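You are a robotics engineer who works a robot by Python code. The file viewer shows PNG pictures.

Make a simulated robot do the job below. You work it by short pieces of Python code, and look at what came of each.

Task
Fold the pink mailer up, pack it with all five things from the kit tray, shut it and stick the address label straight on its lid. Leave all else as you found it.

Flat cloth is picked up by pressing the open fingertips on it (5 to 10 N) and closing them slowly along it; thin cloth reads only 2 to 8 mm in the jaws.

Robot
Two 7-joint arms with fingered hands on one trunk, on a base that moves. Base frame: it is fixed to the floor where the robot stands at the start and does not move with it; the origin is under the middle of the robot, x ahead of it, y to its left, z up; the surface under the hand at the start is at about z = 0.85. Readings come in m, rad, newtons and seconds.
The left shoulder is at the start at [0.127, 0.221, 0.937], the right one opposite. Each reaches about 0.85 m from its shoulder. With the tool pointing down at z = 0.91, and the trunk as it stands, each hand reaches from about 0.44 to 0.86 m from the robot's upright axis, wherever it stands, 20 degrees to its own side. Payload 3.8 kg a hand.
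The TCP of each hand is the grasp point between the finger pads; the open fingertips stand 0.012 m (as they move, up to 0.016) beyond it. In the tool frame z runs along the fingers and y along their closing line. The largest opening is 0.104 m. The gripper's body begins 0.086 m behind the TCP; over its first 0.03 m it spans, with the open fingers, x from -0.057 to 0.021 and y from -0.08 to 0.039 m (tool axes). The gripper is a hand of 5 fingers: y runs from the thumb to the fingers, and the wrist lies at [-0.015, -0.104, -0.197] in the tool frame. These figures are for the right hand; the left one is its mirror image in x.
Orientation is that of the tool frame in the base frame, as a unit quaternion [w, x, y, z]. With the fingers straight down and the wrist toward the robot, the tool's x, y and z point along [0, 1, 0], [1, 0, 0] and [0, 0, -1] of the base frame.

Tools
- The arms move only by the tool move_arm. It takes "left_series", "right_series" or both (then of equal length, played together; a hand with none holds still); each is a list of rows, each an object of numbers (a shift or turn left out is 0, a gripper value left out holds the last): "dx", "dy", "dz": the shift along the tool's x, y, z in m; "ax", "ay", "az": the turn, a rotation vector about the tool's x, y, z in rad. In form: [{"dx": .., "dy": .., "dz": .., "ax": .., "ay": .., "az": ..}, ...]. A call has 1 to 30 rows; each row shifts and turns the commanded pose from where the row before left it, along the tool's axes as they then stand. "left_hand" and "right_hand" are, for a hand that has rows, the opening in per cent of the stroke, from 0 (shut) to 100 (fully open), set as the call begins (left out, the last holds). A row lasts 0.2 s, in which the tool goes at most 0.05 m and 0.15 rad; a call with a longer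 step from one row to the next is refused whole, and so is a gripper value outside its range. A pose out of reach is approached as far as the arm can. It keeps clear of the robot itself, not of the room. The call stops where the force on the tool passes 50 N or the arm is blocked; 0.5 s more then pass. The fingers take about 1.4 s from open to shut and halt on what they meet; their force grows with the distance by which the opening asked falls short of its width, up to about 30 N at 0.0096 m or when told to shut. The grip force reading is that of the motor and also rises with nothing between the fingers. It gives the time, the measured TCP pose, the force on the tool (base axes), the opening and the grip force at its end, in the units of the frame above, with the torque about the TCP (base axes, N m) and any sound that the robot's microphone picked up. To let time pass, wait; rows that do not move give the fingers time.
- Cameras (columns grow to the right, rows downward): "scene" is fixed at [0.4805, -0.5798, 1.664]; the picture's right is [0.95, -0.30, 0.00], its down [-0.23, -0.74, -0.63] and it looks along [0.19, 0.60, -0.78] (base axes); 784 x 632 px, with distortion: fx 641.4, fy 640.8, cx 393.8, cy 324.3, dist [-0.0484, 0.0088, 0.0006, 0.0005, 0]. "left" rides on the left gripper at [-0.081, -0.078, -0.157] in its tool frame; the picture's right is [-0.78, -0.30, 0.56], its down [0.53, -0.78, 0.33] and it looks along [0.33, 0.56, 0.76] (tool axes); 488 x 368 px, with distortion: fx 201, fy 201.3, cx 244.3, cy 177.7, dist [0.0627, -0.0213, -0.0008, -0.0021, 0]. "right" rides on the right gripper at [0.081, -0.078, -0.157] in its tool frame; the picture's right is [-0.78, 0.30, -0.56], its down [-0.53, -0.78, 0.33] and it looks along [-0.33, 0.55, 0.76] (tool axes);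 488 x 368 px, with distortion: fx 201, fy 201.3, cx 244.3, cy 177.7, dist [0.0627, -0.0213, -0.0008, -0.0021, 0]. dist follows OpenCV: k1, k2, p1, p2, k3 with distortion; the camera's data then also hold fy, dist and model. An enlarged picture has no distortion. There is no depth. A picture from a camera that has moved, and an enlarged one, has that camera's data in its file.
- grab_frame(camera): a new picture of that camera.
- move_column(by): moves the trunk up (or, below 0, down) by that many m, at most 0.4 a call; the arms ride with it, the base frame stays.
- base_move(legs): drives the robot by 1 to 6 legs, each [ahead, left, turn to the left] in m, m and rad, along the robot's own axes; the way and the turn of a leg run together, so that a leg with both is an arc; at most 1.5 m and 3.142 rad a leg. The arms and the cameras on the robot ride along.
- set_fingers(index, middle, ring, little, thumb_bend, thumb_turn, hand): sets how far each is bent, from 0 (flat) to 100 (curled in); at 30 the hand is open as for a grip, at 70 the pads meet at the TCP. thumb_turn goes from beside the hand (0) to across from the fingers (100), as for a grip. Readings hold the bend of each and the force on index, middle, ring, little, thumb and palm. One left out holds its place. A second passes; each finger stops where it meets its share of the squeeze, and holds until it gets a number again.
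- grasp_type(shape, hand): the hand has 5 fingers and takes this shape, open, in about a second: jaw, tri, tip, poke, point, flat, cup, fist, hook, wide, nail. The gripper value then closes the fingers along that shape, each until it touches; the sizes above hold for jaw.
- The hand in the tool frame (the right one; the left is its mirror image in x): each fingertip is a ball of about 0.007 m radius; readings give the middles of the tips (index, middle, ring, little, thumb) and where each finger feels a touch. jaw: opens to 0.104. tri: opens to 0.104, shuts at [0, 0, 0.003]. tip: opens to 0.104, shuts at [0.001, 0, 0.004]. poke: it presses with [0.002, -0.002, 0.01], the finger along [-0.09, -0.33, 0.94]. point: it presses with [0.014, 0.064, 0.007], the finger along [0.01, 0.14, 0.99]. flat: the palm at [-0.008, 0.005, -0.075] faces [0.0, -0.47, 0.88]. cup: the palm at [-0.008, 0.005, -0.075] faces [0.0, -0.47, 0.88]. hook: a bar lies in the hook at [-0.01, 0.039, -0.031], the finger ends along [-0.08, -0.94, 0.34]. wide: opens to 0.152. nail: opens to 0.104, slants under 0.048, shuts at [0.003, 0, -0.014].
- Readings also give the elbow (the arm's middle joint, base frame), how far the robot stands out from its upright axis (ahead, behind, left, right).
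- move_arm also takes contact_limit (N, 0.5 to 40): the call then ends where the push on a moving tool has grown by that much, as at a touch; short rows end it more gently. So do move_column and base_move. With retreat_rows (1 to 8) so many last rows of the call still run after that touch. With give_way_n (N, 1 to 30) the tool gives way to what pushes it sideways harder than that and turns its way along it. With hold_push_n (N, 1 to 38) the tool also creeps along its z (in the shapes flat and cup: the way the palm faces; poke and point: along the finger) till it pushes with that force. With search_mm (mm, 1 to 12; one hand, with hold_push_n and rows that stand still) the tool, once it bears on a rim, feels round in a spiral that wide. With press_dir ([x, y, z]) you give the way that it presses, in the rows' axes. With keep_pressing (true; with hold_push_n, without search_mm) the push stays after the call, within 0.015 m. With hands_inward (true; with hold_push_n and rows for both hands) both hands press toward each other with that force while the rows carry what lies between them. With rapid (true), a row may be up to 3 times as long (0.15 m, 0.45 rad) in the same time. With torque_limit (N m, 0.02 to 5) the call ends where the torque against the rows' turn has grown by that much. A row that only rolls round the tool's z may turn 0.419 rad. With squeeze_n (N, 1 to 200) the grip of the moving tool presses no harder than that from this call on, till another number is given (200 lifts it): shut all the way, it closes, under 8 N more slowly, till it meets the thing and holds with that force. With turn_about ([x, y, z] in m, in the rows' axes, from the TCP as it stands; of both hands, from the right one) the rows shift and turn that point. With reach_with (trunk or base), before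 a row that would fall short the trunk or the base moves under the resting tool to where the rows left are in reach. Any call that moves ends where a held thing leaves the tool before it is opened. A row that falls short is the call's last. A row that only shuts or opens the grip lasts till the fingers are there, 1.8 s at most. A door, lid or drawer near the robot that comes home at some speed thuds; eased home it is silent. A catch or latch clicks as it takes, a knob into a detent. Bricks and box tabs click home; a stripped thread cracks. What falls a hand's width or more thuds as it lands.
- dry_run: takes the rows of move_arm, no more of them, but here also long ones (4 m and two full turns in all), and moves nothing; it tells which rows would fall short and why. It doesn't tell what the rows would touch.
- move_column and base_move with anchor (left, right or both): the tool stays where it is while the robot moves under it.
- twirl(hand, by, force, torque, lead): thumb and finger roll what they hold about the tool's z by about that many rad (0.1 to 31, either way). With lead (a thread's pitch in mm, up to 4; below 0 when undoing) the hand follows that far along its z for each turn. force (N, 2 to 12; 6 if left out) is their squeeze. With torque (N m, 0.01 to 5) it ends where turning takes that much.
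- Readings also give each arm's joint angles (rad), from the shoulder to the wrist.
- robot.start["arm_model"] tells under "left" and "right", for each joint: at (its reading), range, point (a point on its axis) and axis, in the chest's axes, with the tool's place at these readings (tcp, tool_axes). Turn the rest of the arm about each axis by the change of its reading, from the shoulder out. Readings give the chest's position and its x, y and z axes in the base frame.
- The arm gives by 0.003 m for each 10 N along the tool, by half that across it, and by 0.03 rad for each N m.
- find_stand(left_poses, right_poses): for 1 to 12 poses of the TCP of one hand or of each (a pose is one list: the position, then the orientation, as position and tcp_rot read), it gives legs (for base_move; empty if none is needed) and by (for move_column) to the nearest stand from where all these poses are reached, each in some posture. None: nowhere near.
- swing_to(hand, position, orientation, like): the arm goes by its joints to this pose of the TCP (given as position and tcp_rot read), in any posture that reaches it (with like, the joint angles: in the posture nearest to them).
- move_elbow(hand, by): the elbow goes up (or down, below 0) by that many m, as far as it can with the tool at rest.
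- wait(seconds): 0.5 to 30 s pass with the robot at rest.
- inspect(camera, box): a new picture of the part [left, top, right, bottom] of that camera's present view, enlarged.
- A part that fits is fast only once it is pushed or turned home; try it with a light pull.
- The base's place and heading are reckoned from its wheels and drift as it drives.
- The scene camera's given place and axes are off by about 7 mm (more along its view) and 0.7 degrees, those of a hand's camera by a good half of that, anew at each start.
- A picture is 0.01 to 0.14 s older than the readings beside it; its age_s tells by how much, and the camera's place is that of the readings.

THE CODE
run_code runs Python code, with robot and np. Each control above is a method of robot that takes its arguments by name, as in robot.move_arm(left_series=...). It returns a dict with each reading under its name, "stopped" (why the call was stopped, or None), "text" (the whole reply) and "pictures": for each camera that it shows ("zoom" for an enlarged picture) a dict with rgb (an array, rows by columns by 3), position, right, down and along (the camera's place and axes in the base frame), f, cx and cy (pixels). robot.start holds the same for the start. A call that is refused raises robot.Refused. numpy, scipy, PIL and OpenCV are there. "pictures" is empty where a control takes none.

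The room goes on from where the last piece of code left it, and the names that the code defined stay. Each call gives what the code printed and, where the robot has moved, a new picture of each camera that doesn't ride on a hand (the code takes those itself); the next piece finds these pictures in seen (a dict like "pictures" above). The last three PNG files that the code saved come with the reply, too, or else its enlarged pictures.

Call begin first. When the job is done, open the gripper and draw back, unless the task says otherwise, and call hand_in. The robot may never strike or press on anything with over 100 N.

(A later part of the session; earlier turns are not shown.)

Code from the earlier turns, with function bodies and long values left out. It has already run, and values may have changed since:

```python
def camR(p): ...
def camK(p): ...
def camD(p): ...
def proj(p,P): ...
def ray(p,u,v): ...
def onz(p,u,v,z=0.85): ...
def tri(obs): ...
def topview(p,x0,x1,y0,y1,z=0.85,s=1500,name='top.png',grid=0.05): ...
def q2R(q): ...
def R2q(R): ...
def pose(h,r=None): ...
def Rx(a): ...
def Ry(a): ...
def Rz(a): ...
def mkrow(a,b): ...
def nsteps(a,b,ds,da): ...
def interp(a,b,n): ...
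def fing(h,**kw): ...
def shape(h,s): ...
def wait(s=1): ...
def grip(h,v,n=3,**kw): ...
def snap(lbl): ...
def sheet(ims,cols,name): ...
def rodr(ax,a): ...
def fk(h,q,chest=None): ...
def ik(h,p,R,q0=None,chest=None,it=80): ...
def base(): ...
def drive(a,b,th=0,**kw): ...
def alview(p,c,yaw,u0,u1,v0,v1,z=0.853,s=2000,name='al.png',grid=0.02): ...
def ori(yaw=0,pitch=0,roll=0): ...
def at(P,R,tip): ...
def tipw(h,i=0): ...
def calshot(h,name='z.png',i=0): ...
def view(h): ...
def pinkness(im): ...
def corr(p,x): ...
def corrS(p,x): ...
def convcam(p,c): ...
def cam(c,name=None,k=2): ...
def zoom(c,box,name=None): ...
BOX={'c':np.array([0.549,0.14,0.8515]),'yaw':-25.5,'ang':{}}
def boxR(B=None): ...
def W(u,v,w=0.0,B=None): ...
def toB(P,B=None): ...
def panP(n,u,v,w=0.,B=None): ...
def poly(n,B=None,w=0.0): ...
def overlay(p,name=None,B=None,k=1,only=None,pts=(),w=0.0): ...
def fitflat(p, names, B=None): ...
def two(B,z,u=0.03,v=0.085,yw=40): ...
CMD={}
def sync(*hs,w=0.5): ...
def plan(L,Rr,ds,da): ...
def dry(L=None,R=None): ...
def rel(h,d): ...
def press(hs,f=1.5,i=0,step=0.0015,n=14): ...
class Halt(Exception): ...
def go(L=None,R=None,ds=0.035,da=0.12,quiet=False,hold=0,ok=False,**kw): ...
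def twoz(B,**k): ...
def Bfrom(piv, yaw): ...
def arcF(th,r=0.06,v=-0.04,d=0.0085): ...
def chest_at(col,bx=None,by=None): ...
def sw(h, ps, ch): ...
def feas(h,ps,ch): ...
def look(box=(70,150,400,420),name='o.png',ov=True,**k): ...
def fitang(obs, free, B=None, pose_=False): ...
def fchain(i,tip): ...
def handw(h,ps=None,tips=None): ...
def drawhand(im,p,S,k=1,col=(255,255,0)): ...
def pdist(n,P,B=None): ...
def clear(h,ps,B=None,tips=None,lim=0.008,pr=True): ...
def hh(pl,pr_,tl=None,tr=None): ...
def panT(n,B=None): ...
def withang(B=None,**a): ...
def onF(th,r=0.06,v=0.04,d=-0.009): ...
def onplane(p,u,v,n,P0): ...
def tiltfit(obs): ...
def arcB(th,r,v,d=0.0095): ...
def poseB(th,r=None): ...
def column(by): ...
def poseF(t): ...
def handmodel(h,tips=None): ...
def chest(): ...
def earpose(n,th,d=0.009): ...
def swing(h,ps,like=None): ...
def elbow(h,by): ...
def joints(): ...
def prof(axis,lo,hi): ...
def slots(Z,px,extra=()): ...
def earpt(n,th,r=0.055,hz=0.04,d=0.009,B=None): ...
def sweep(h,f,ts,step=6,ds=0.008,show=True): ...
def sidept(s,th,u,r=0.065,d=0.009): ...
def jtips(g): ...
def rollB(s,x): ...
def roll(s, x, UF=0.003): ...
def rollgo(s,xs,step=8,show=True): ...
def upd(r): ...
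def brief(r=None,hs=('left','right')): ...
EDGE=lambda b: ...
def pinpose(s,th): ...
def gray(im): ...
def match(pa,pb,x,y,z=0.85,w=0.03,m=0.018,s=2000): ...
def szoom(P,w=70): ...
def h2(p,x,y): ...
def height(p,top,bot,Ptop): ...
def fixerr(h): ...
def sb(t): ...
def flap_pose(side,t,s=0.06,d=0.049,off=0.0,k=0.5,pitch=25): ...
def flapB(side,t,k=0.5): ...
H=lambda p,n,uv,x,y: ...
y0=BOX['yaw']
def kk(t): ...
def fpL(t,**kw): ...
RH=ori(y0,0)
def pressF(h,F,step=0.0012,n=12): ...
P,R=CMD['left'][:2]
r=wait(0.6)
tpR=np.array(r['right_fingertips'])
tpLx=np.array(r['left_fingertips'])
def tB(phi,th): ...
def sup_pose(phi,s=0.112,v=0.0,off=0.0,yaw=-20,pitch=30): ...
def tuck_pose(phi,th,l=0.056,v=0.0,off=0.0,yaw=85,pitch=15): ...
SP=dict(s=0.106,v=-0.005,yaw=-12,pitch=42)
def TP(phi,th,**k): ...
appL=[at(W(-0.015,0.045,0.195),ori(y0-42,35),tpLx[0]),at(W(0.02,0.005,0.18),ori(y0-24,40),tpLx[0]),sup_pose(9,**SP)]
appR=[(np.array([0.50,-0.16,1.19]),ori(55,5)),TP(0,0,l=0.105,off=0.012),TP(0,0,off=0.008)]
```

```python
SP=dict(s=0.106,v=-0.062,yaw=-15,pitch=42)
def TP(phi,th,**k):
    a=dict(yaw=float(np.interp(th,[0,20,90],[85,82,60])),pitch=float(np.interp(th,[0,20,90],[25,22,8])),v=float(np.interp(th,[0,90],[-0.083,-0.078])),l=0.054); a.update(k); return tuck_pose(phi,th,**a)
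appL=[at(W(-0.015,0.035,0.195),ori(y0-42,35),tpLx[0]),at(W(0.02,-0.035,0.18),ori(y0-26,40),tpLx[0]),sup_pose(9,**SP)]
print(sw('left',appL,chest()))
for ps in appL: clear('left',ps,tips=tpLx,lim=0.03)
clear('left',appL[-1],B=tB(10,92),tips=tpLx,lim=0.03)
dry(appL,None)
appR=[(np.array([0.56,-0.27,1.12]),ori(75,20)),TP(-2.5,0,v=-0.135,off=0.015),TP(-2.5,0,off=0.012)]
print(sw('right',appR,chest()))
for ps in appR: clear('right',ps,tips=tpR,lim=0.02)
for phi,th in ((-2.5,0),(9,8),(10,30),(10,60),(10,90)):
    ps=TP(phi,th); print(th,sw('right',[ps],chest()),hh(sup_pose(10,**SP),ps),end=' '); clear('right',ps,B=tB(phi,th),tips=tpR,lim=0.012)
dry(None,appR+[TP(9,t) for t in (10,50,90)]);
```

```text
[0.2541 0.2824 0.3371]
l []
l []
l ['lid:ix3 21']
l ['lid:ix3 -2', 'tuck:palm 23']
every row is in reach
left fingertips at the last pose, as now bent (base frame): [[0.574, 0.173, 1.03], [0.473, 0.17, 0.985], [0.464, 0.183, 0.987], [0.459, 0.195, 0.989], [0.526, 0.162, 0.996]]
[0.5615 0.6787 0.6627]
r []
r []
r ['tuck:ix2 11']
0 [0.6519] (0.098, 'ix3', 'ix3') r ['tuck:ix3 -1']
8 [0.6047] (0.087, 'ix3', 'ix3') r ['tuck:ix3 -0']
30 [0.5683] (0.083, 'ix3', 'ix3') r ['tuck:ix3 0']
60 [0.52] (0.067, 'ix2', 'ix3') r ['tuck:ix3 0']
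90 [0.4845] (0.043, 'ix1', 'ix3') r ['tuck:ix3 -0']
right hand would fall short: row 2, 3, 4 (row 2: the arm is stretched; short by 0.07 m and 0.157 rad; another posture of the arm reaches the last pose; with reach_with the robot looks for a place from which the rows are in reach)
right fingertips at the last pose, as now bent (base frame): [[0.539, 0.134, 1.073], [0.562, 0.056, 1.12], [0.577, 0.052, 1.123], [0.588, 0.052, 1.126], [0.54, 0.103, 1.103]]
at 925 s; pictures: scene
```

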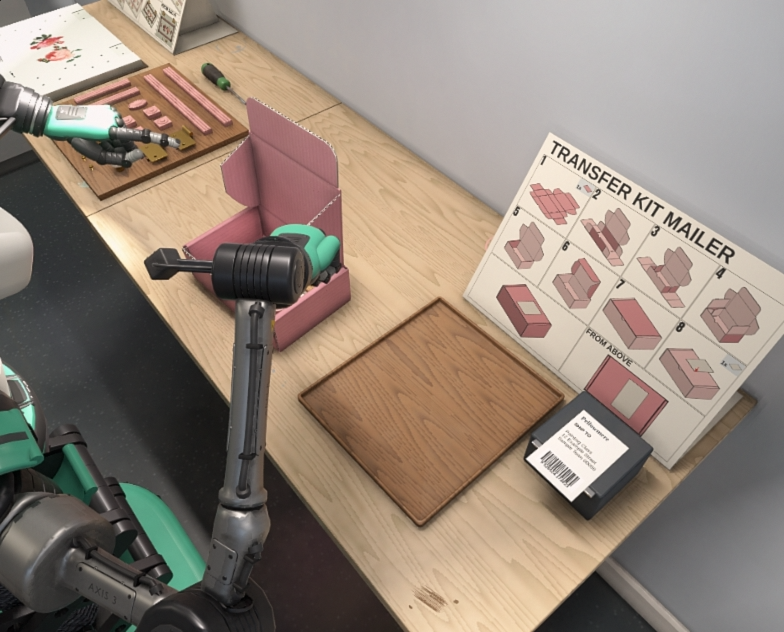

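```python
r=fing('right',index=0); r=fing('left',index=29); r=wait(0.6)
tpRx=np.array(r['right_fingertips']); tpL=np.array(r['left_fingertips']); print(tpRx[[0,4]],tpL[[0,4]])
def SUP(phi,s=0.106,v=0.058,off=0.0,yaw=12,pitch=42):
    return at(panP('lid',0.1512+s,v,0.0085+off,tB(phi,0)),ori(y0+yaw,pitch),tpRx[0])
def TPL(phi,th,**k):
    a=dict(yaw=float(np.interp(th,[0,20,90],[-82,-80,-62])),pitch=float(np.interp(th,[0,20,90],[25,22,8])),v=float(np.interp(th,[0,90],[0.083,0.078])),l=0.054,off=0.0); a.update(k)
    return at(panP('tuck',0.301+a['l'],a['v'],-0.0085-a['off'],tB(phi,th)),ori(y0+a['yaw'],a['pitch']),tpL[0])
appR=[at(W(-0.03,-0.06,0.215),ori(y0+40,30),tpRx[0]),at(W(-0.01,-0.01,0.195),ori(y0+32,36),tpRx[0]),at(W(0.025,0.04,0.18),ori(y0+20,40),tpRx[0]),SUP(9)]
print(sw('right',appR,chest()))
for ps in appR: clear('right',ps,tips=tpRx,lim=0.03)
clear('right',appR[-1],B=tB(10,92),tips=tpRx,lim=0.03)
dry(None,appR)
appL=[(np.array([0.50,0.27,1.12]),ori(-55,20)),TPL(-2.5,0,v=0.135,off=0.015),TPL(-2.5,0,off=0.012)]
print(sw('left',appL,chest()))
for ps in appL: clear('left',ps,tips=tpL,lim=0.02)
for phi,th in ((-2.5,0),(9,8),(10,30),(10,60),(10,90)):
    ps=TPL(phi,th); print(th,sw('left',[ps],chest()),hh(ps,SUP(10)),end=' '); clear('left',ps,B=tB(phi,th),tips=tpL,lim=0.012)
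dry(appL+[TPL(9,t) for t in (10,50,90)],None);
```

```text
[[ 0.0116  0.0963 -0.025 ]
 [ 0.012   0.0376 -0.0342]] [[-0.0059  0.0631  0.0009]
 [-0.0112  0.0347 -0.032 ]]
[0.3044 0.2746 0.2914 0.3259]
r []
r []
r []
r ['lid:ix3 21']
r ['lid:ix3 -2', 'tuck:palm 24']
every row is in reach
right fingertips at the last pose, as now bent (base frame): [[0.517, 0.278, 1.029], [0.459, 0.197, 0.983], [0.465, 0.183, 0.984], [0.471, 0.173, 0.986], [0.48, 0.245, 0.996]]
[0.4814 0.5914 0.5818]
l []
l []
l ['tuck:ix2 8']
0 [0.571] (0.098, 'ix3', 'ix3') l ['tuck:ix3 -3']
8 [0.5258] (0.088, 'ix3', 'ix3') l ['tuck:ix3 0']
30 [0.4959] (0.084, 'ix3', 'ix3') l ['tuck:ix3 0']
60 [0.4575] (0.068, 'ix3', 'ix2') l ['tuck:ix3 -0']
90 [0.4321] (0.044, 'ix3', 'ix1') l ['tuck:ix3 -0']
every row is in reach
left fingertips at the last pose, as now bent (base frame): [[0.46, 0.27, 1.075], [0.404, 0.325, 1.123], [0.409, 0.34, 1.127], [0.415, 0.35, 1.13], [0.43, 0.283, 1.104]]
at 928 s; pictures: scene
```

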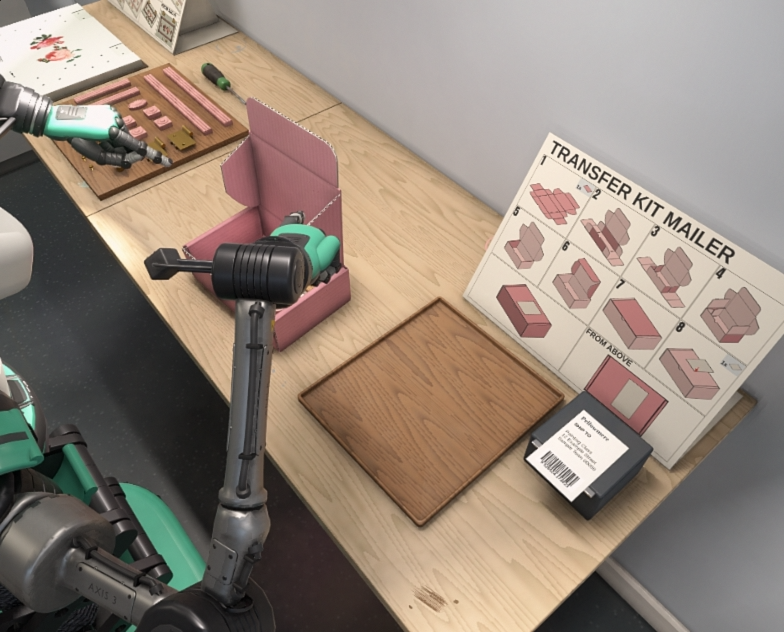

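```python
from scipy.spatial.transform import Rotation as Rot_, Slerp as Slerp_
def interp_path(p0,ps,n=4):
    out=[]; a=p0
    for b in ps:
        sl=Slerp_([0,1],Rot_.from_matrix([a[1],b[1]]))
        for t in np.linspace(0,1,n+1)[1:]: out.append((a[0]*(1-t)+b[0]*t, sl(t).as_matrix()))
        a=b
    return out
def pathclear(h,ps,tips,B=None,lim=0.012,n=4):
    import io,contextlib
    for i,q in enumerate(interp_path(CMD[h][:2],ps,n)):
        s=io.StringIO()
        with contextlib.redirect_stdout(s): clear(h,q,B=B,tips=tips,lim=lim)
        t=s.getvalue().strip()
        if not t.endswith('[]'): print(i,t)
shape('left','point'); fing('left',thumb_bend=100,thumb_turn=100); r=wait(0.6); tpL=np.array(r['left_fingertips']); print(tpL[[0,4]])
sync('left','right')
appL=[(np.array([0.50,0.27,1.12]),ori(-55,20)),TPL(-2.5,0,v=0.135,off=0.015),TPL(-2.5,0,off=0.012)]
print('L'); pathclear('left',appL,tpL); print('R'); pathclear('right',appR,tpRx)
```

```text
[[-0.0132  0.0619  0.0001]
 [-0.0109  0.036  -0.0341]]
L
10 l ['tuck:ix3 12']
11 l ['tuck:ix2 10']
R
at 931 s; pictures: scene
```

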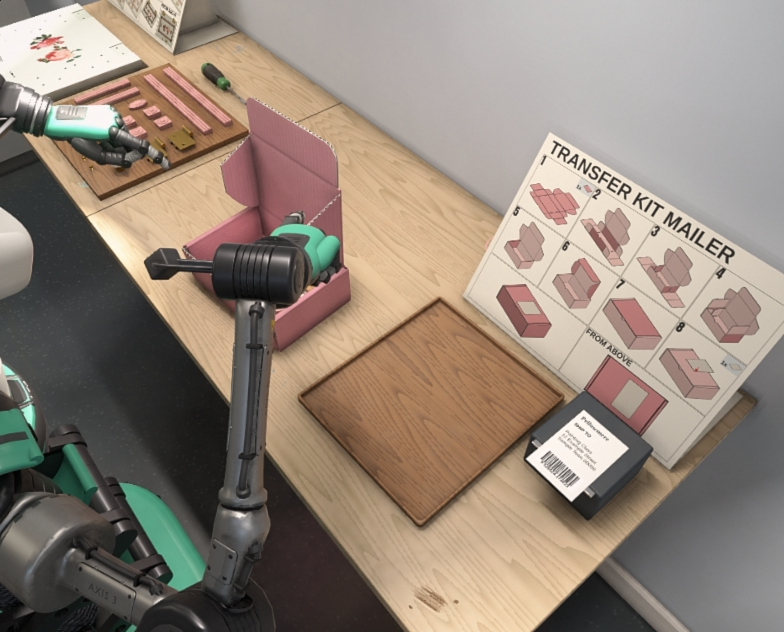

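```python
go(L=appL,ds=0.025,hold=1)
go(R=appR,ds=0.02,da=0.1,hold=1)
joints(); print(toB(tipw('left',0)),toB(tipw('right',0)))
cam('left','l.png'); look((130,60,400,370),pts=[tipw('left',0),tipw('right',0)])
```

```text
L tip [0.633  0.0981 1.1298] err [0.1 1.9 1.1] 0.009 F [ 0.5 -0.1  0.2] gap 0.0271 ff [0.0, 0.1, 0.1, 0.0, 0.1, 0.1]
R tip [0.5847 0.0657 1.0276] err [ 3.3  1.9 -2.3] 0.01 F [-0.1  0.7 -0.3] gap 0.0456 ff [0.0, 0.1, 0.0, 0.1, 0.1, 0.0]
left [1.895, 0.436, -0.506, 0.833, 1.696, -1.681, -0.801] [0.3332 0.3214 1.0393]
right [1.609, 0.592, -1.3, 2.227, 0.141, -1.319, 1.286] [ 0.3261 -0.369   0.9494]
[0.1088 0.0844 0.2787] [0.0571 0.059  0.1761]
at 938 s; pictures: scene, l.png, o.png
```

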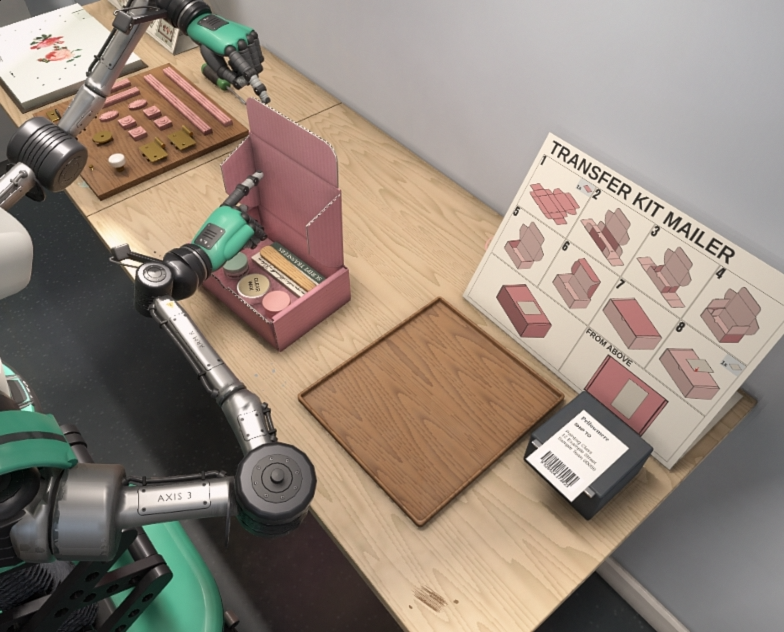

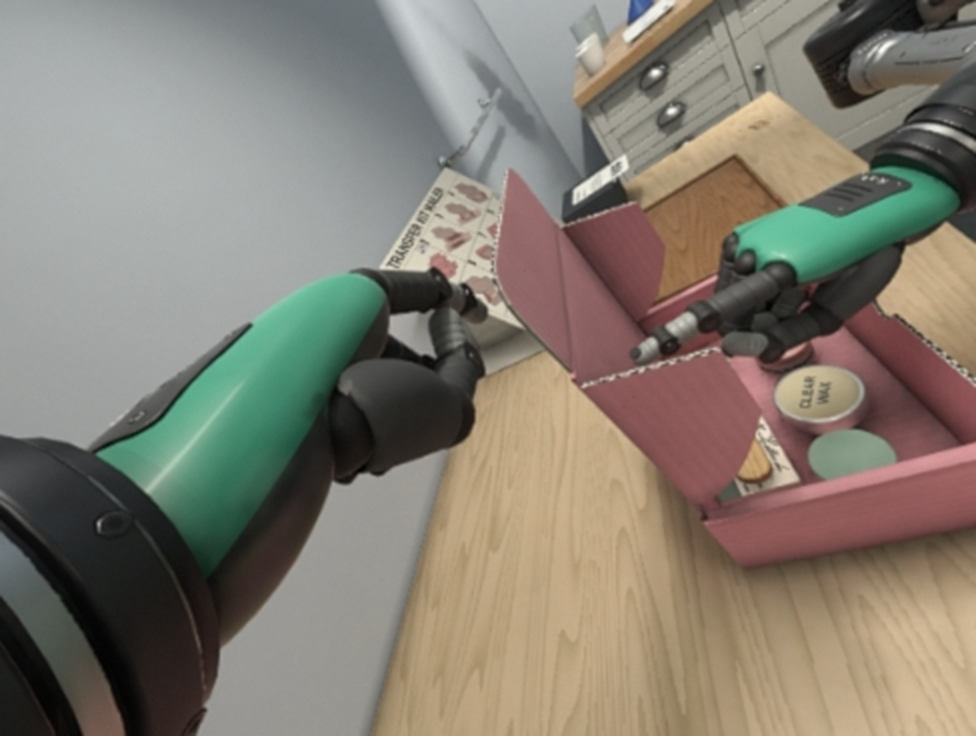

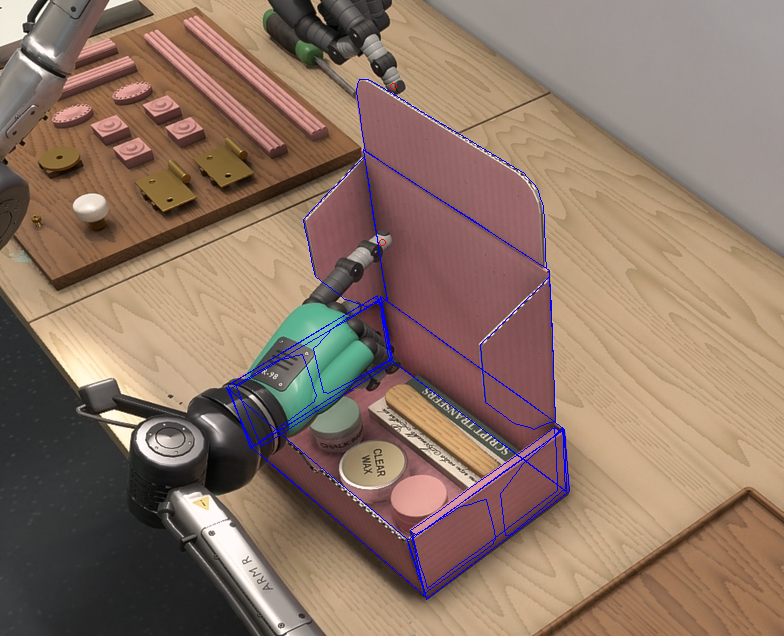

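```python
go(L=[TPL(-2.5,0),TPL(7.5,4),TPL(7.5,15),TPL(7.5,30),TPL(7.5,50)],ds=0.008,da=0.06,ok=True); brief()
cam('left','l.png'); look((130,60,400,370),B=tB(7.5,50),pts=[tipw('left',0),tipw('right',0)])
```

```text
L tip [0.5485 0.0824 1.1158] err [1.4 1.6 2.5] 0.006 F [2.7 0.9 3.1] gap 0.0281 ff [4.0, 0.1, 0.1, 0.1, 0.1, 0.0]
L tip [0.5485 0.0824 1.1158] err [1.4 1.6 2.5] 0.006 F [2.7 0.9 3.1] gap 0.0281 ff [4.0, 0.1, 0.1, 0.1, 0.1, 0.0]
R tip [0.5844 0.0663 1.0272] err [ 2.4  1.2 -2. ] 0.011 F [-4.3  0.4 -2.6] gap 0.0453 ff [4.2, 0.1, 0.1, 0.0, 0.1, 0.1]
at 942 s; pictures: scene, l.png, o.png
```

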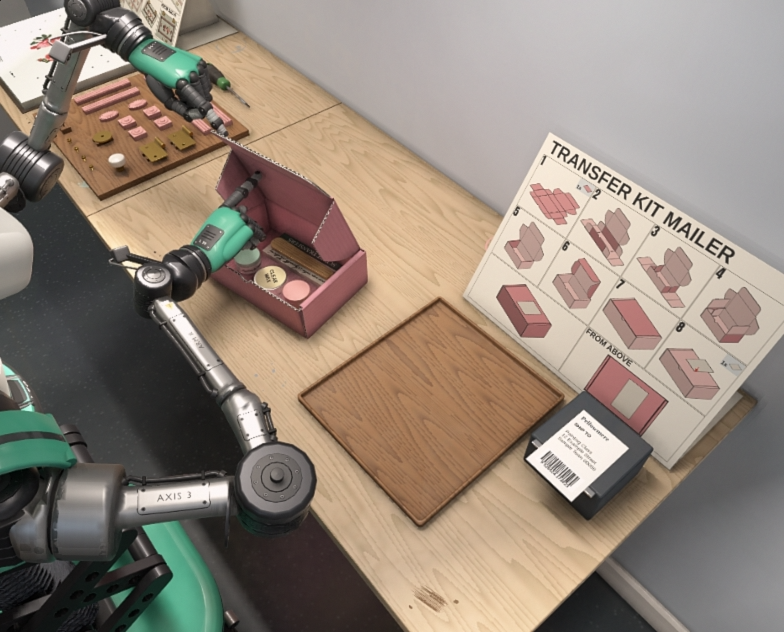

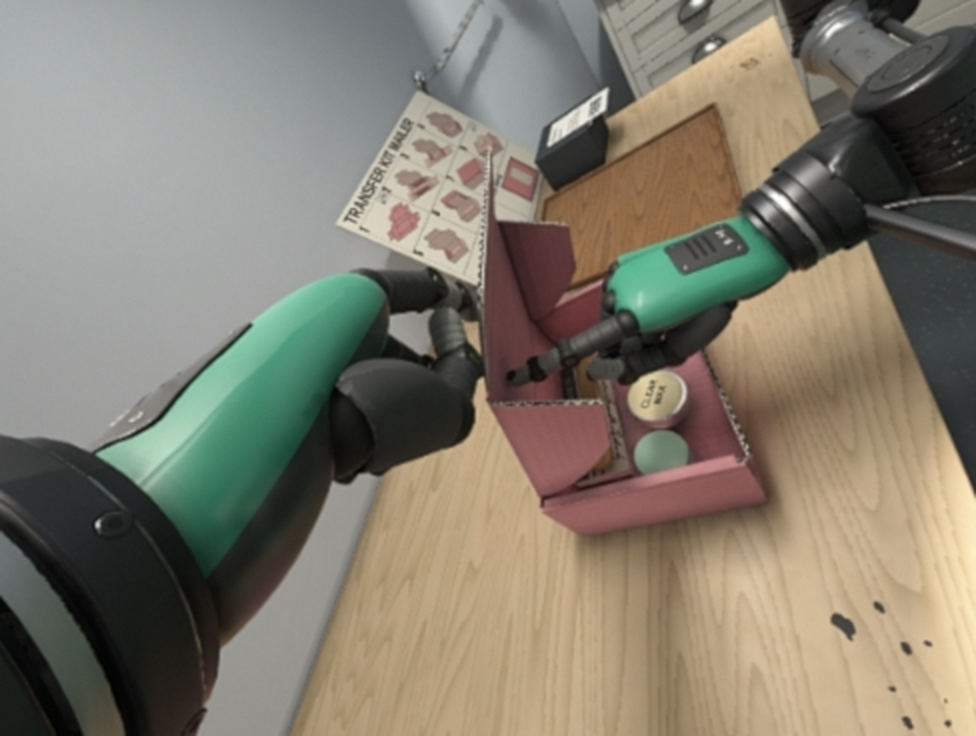

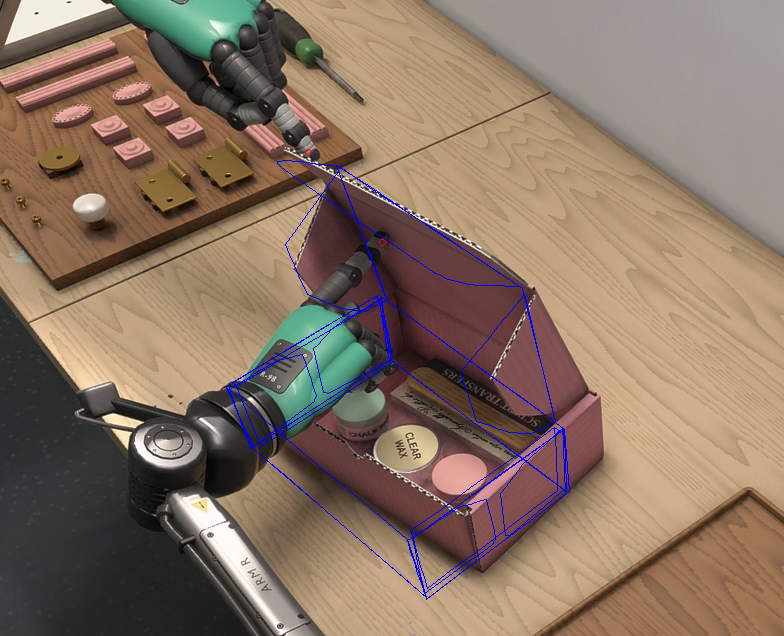

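```python
z1=zoom('scene',(180,100,400,360),'z1.png'); pl=cam('left',False); zl=zoom('left',(200,60,420,290),'zl.png'); pr=cam('right','r.png')
```

```text
at 942 s; pictures: z1.png, zl.png, r.png
```

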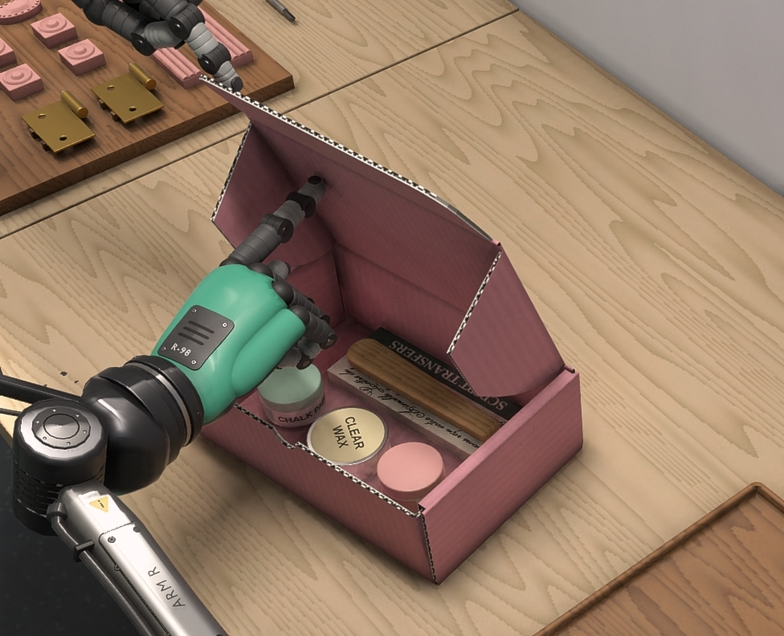

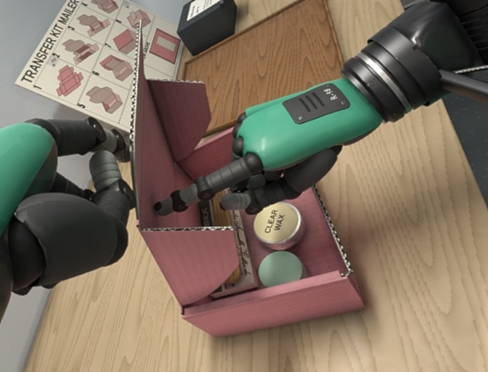

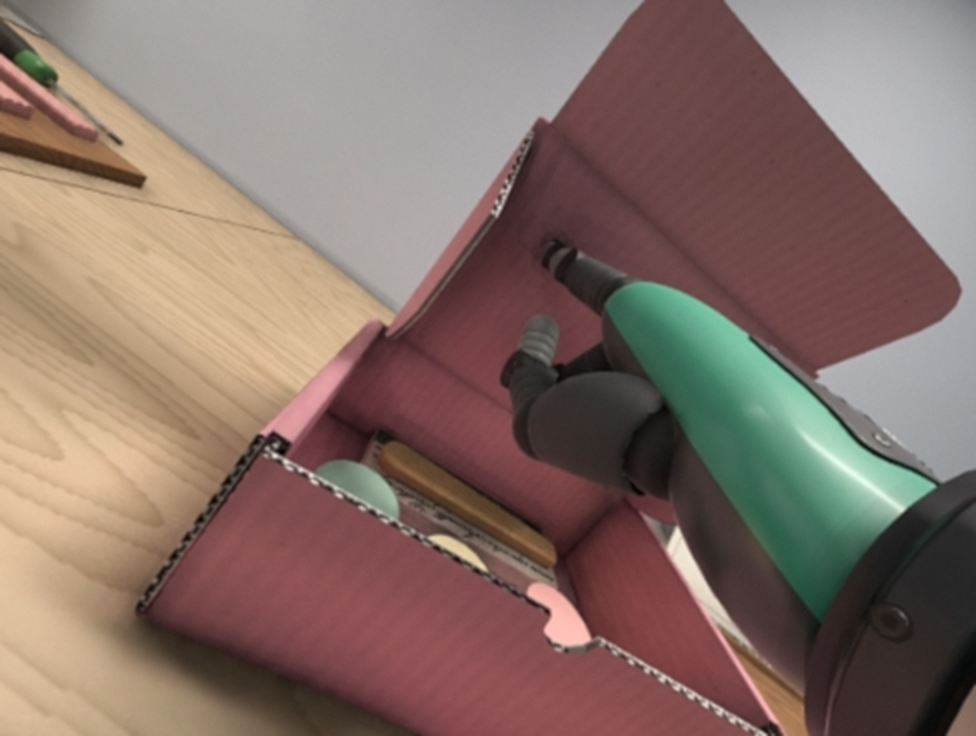

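```python
BOX['c']=np.array([0.57,0.0,0.8515]); BOX['yaw']=14; BOX['ang']['lid']=24; BOX['ang']['tuck']=27
obs=[(z1,'SR',(-0.078,-0.1935),(424,516)),(z1,'SR',(-0.078,-0.118),(437,581)),(z1,'SR',(0.078,-0.118),(581,449)),(z1,'SR',(0.078,-0.1935),(577,374)),
(z1,'lid',(0.301,-0.1068),(499,245)),(z1,'fR',(0.271,-0.174),(450,351)),(z1,'fL',(0.271,0.174),(213,219)),(z1,'tuck',(0.365,0.097),(203,76)),
(zl,'SL',(-0.078,0.118),(364,307)),(zl,'SL',(0.078,0.118),(214,336)),(zl,'SL',(0.078,0.1935),(183,316)),(zl,'lid',(0.301,0.1068),(138,228)),(zl,'fL',(0.271,0.174),(237,229)),
H(pr,'SL',(-0.078,0.1935),260,435),H(pr,'SL',(-0.078,0.118),141,611),H(pr,'lid',(0.301,0.1068),541,120),H(pr,'tuck',(0.365,-0.097),961,291),H(pr,'lid',(0.301,-0.1068),818,376)]
fitang(obs,['lid','tuck'],pose_=True); y0=BOX['yaw']
overlay(z1,'o.png',pts=[tipw('left',0),tipw('right',0)])
def inpanel(P,n,B=None):
    o=panP(n,0,0,0,B); M=np.array([panP(n,1,0,0,B)-o,panP(n,0,1,0,B)-o,panP(n,0,0,1,B)-o])
    return M@(P-o)
print('L in tuck',inpanel(tipw('left',0),'tuck')-[0.301,0,0],'R in lid',inpanel(tipw('right',0),'lid')-[0.1512,0,0])
```

```text
{'lid': np.float64(22.3), 'tuck': np.float64(13.4)} [ 0.5684  0.     13.9092] res [-1.7 -3.  -2.   5.4  0.3  0.8  0.7  0.3  2.7  1.  -0.3  5.7  0.8  4.1  0.1 -0.3  0.6 -0.   2.1  0.8 -1.9  0.6 -1.3  0.3 -4.7  2.6  1.1  0.3 -4.9  2.8 -3.3
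  3.1 -8.2  7.8 -5.   0.9]
L in tuck [ 0.0558  0.0847 -0.005 ] R in lid [0.1114 0.0604 0.0097]
at 942 s; pictures: o.png
```

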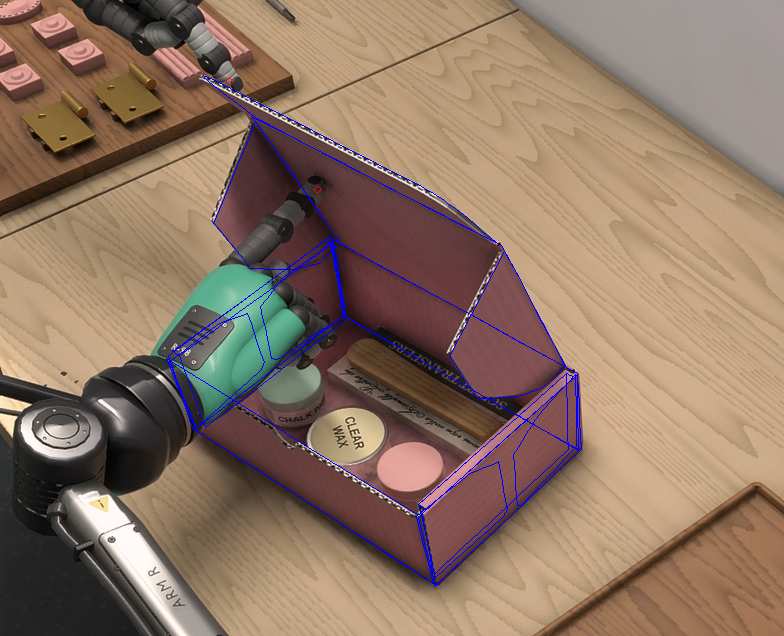

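```python
PH=20.3
for pt in (45,52,58):
    ps=SUP(PH,s=0.133,v=0.062,yaw=8,pitch=pt); print(pt,sw('right',[ps],chest()))
    for th in (60,80,90): clear('right',ps,B=tB(PH,th),tips=tpRx,lim=0.02)
ps=SUP(PH,s=0.133,v=0.062,yaw=8,pitch=52)
dry(None,[ps])
for th in (10,30,60,80,90):
    q=TPL(PH,th,yaw=float(np.interp(th,[0,20,90],[-80,-78,-66]))); print(th,sw('left',[q],chest()),hh(q,ps),end=' '); clear('left',q,B=tB(PH,th),tips=tpL,lim=0.012)
print(CMD['left'][0],TPL(PH,17)[0])
```

```text
45 [0.3228]
r ['lid:ix3 0', 'tuck:ix3 10']
r ['lid:ix3 0', 'tuck:ix1 9']
r ['lid:ix3 0', 'tuck:ix1 -2']
52 [0.3271]
r ['lid:ix3 0', 'tuck:ix3 10']
r ['lid:ix3 0', 'tuck:ix3 10']
r ['lid:ix3 0', 'tuck:ix1 5']
58 [0.3362]
r ['lid:ix3 0', 'tuck:ix3 10']
r ['lid:ix3 0', 'tuck:ix3 10']
r ['lid:ix3 0', 'tuck:ix3 8']
every row is in reach
right fingertips at the last pose, as now bent (base frame): [[0.513, 0.279, 1.047], [0.465, 0.201, 0.985], [0.471, 0.187, 0.985], [0.477, 0.178, 0.987], [0.482, 0.249, 1.006]]
10 [0.4808] (0.063, 'ix3', 'ix3') l ['tuck:ix3 -0']
30 [0.4605] (0.058, 'ix3', 'ix3') l ['tuck:ix3 0']
60 [0.4345] (0.041, 'ix3', 'ix2') l ['tuck:ix3 0']
80 [0.4242] (0.026, 'ix3', 'ix1') l ['tuck:ix3 0']
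90 [0.4218] (0.017, 'ix3', 'ix1') l ['tuck:ix3 0']
[0.5305 0.1412 1.0938] [0.5391 0.1377 1.0911]
at 942 s; pictures: scene
```

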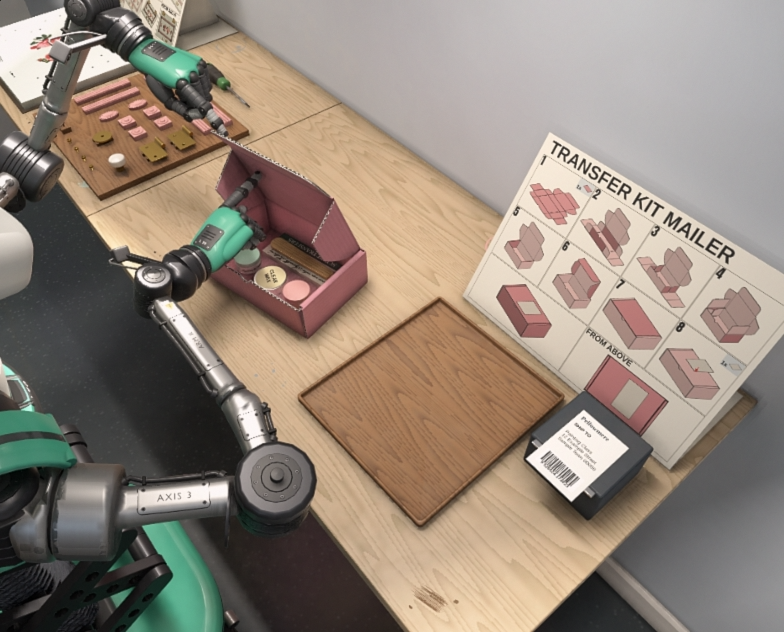

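```python
def TQ(phi,th,**k):
    a=dict(yaw=float(np.interp(th,[0,20,90],[-78,-76,-66])),pitch=float(np.interp(th,[0,20,90],[18,17,8])),v=float(np.interp(th,[0,90],[0.080,0.076])),l=float(np.interp(th,[0,90],[0.056,0.053]))); a.update(k); return TPL(phi,th,**a)
go(L=[TQ(PH,10,v=0.084),TQ(PH-1.5,0,v=0.082)],ds=0.005,da=0.04); brief()
e=fixerr('right')
P1=SUP(PH,s=0.112,v=0.061,yaw=7,pitch=44,off=0.003); P2=SUP(PH,s=0.132,v=0.066,yaw=8,pitch=52,off=0.002)
go(R=[P1,P2],ds=0.006,da=0.05,hold=1); joints()
print('R in lid',inpanel(tipw('right',0),'lid',tB(PH,0))-[0.1512,0,0])
go(L=[TQ(PH+0.5,t) for t in (5,15,25,35,45)],ds=0.006,da=0.05,ok=True); brief()
cam('left','l.png'); look((150,80,410,370),B=tB(PH,45),pts=[tipw('left',0),tipw('right',0)])
```

```text
L tip [0.5708 0.0862 1.1252] err [1.6 1.1 1.7] 0.008 F [-0.4 -1.  -0.2] gap 0.0274 ff [0.7, 0.0, 0.0, 0.0, 0.1, 0.0]
L tip [0.5708 0.0862 1.1252] err [1.6 1.1 1.7] 0.008 F [-0.4 -1.  -0.2] gap 0.0274 ff [0.7, 0.0, 0.0, 0.0, 0.1, 0.0]
R tip [0.5858 0.0656 1.0288] err [ 3.8  1.7 -0.6] 0.007 F [-0.3 -0.6 -0.2] gap 0.0457 ff [0.1, 0.0, 0.1, 0.0, 0.0, 0.0]
R tip [0.5796 0.0703 1.0461] err [ 4.2  0.1 -1. ] 0.003 F [-0.4  0.3  0.1] gap 0.0457 ff [0.0, 0.1, 0.0, 0.0, 0.0, 0.0]
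left [1.752, 0.642, -0.513, 1.433, 1.677, -1.628, -0.339] [0.3085 0.3761 1.0049]
right [1.566, 0.611, -1.347, 2.222, -0.101, -1.208, 1.367] [ 0.3222 -0.3756  0.9347]
R in lid [0.1304 0.0655 0.0066]
L tip [0.535  0.0718 1.1019] err [0.6 1.7 3.6] 0.015 F [4.2 1.9 4.4] gap 0.0286 ff [5.2, 0.0, 0.0, 0.0, 0.0, 0.1]
L tip [0.535  0.0718 1.1019] err [0.6 1.7 3.6] 0.015 F [4.2 1.9 4.4] gap 0.0286 ff [5.2, 0.0, 0.0, 0.0, 0.0, 0.1]
R tip [0.5746 0.0704 1.0543] err [ 2.8  2.1 -1. ] 0.015 F [-3.5 -1.2 -3.4] gap 0.0505 ff [5.5, 0.0, 0.0, 0.0, 0.0, 0.0]
at 948 s; pictures: scene, l.png, o.png
```

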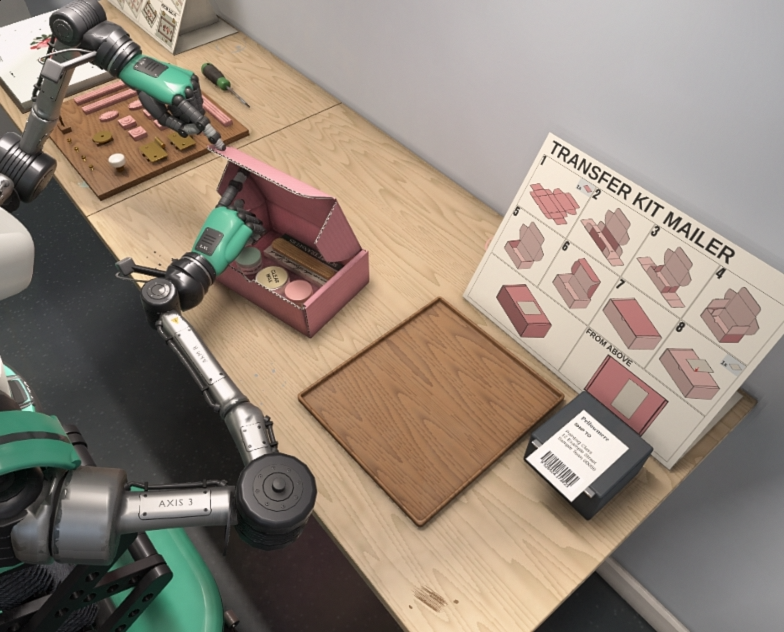

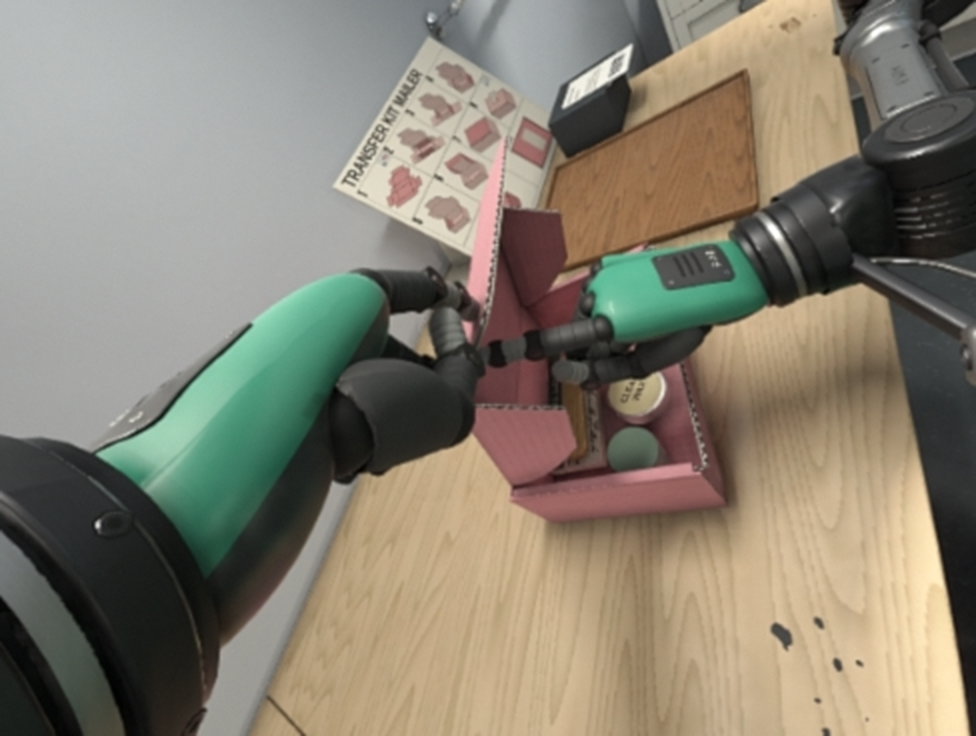

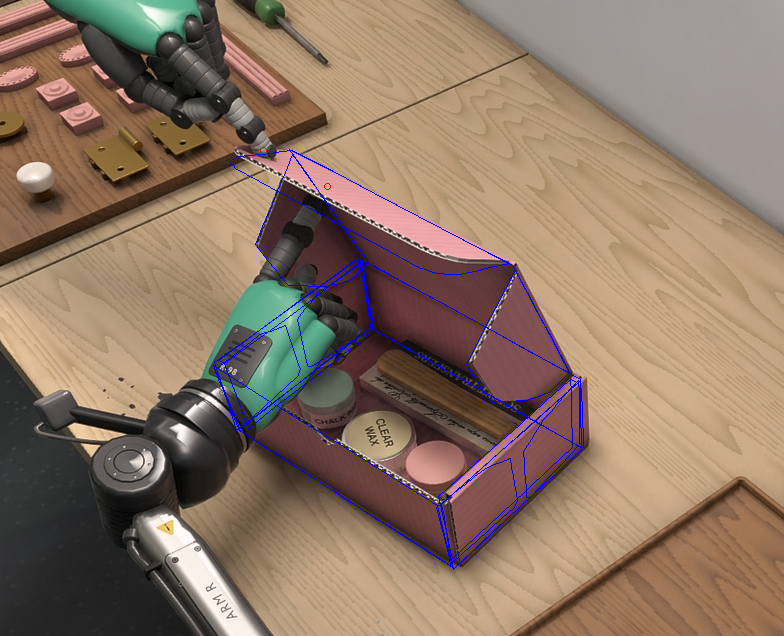

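```python
BOX['c']=BOX['c']+np.array([0.0018,-0.0003,0]); BOX['yaw']+=0.3; y0=BOX['yaw']; PH=21.0
P,R=CMD['right'][:2]
dn=panP('lid',0.1512,0,0,tB(PH,0))-panP('lid',1.1512,0,0,tB(PH,0))
go(L=[TQ(PH,t) for t in (55,65,75)],R=[(P+dn*x,R) for x in (0.002,0.004,0.006)],ds=0.005,da=0.05,ok=True); brief()
print('R in lid',inpanel(tipw('right',0),'lid',tB(PH,0))-[0.1512,0,0])
cam('left','l.png'); look((150,80,410,370),B=tB(PH,75),pts=[tipw('left',0),tipw('right',0)])
```

```text
L tip [0.5267 0.0657 1.0736] err [-0.5  1.6  2. ] 0.011 F [3.  1.3 4. ] gap 0.0289 ff [4.6, 0.0, 0.0, 0.0, 0.0, 0.1]
R tip [0.5753 0.0754 1.0433] err [ 1.2  2.7 -1.7] 0.008 F [-3.7 -1.3 -3.6] gap 0.0473 ff [5.2, 0.1, 0.0, 0.1, 0.1, 0.1]
L tip [0.5267 0.0657 1.0736] err [-0.5  1.6  2. ] 0.011 F [3.  1.3 4. ] gap 0.0289 ff [4.6, 0.0, 0.0, 0.0, 0.0, 0.1]
R tip [0.5753 0.0754 1.0433] err [ 1.2  2.7 -1.7] 0.008 F [-3.7 -1.3 -3.6] gap 0.0473 ff [5.2, 0.1, 0.0, 0.1, 0.1, 0.1]
R in lid [0.1295 0.0721 0.01  ]
at 950 s; pictures: scene, l.png, o.png
```

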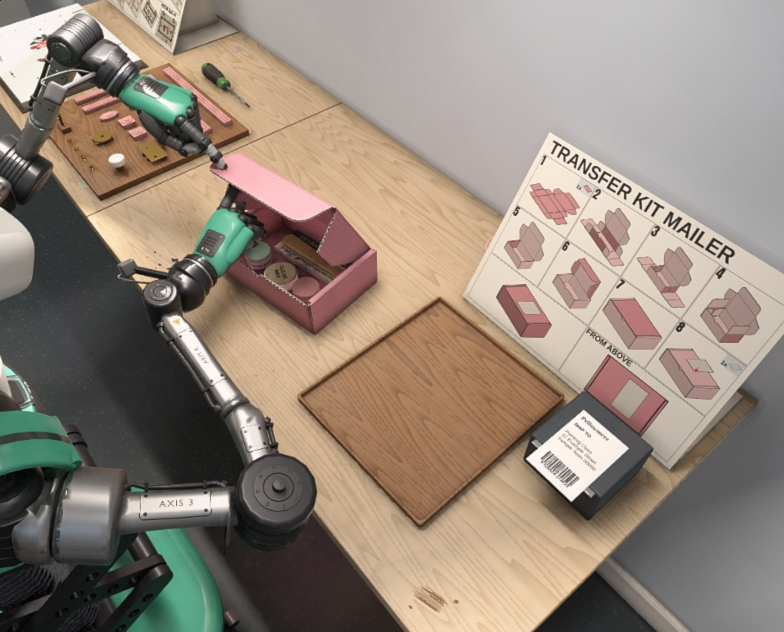

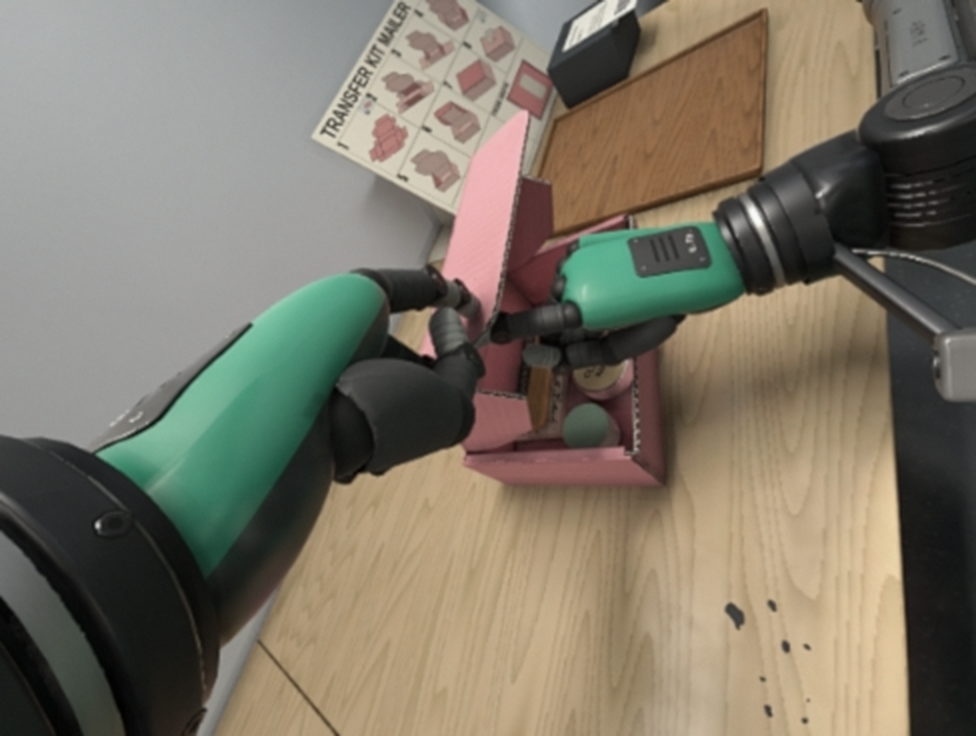

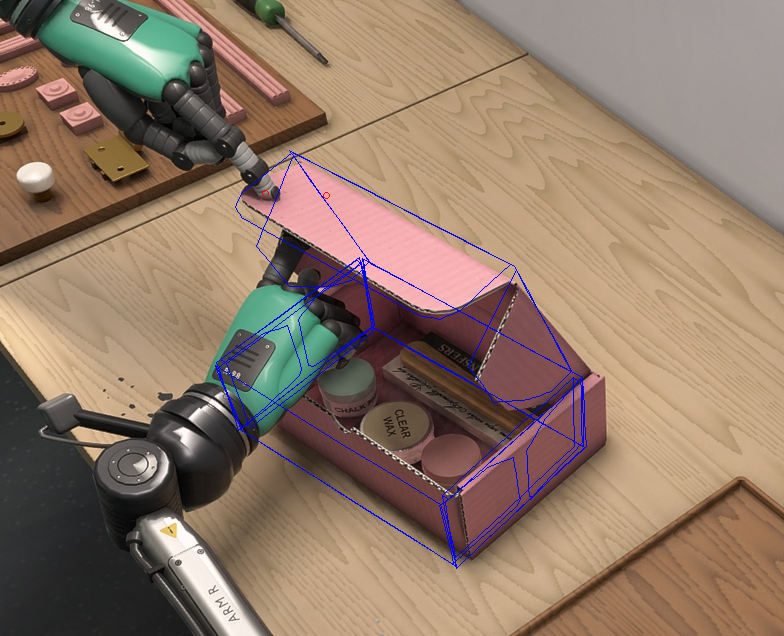

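```python
z1=zoom('scene',(190,110,410,350),'z1.png'); zl=zoom('left',(180,40,400,260),'zl.png'); pr=cam('right','r.png'); r=wait(0.5); print(r['right_touch'],r['right_fingertips'][0],r['left_touch'])
```

```text
[[0.0075, 0.1018, -0.021], None, None, None, None] [0.011, 0.0941, -0.0216] [[-0.0126, 0.0655, 0.0029], None, None, None, None]
at 950 s; pictures: scene, z1.png, zl.png, r.png
```

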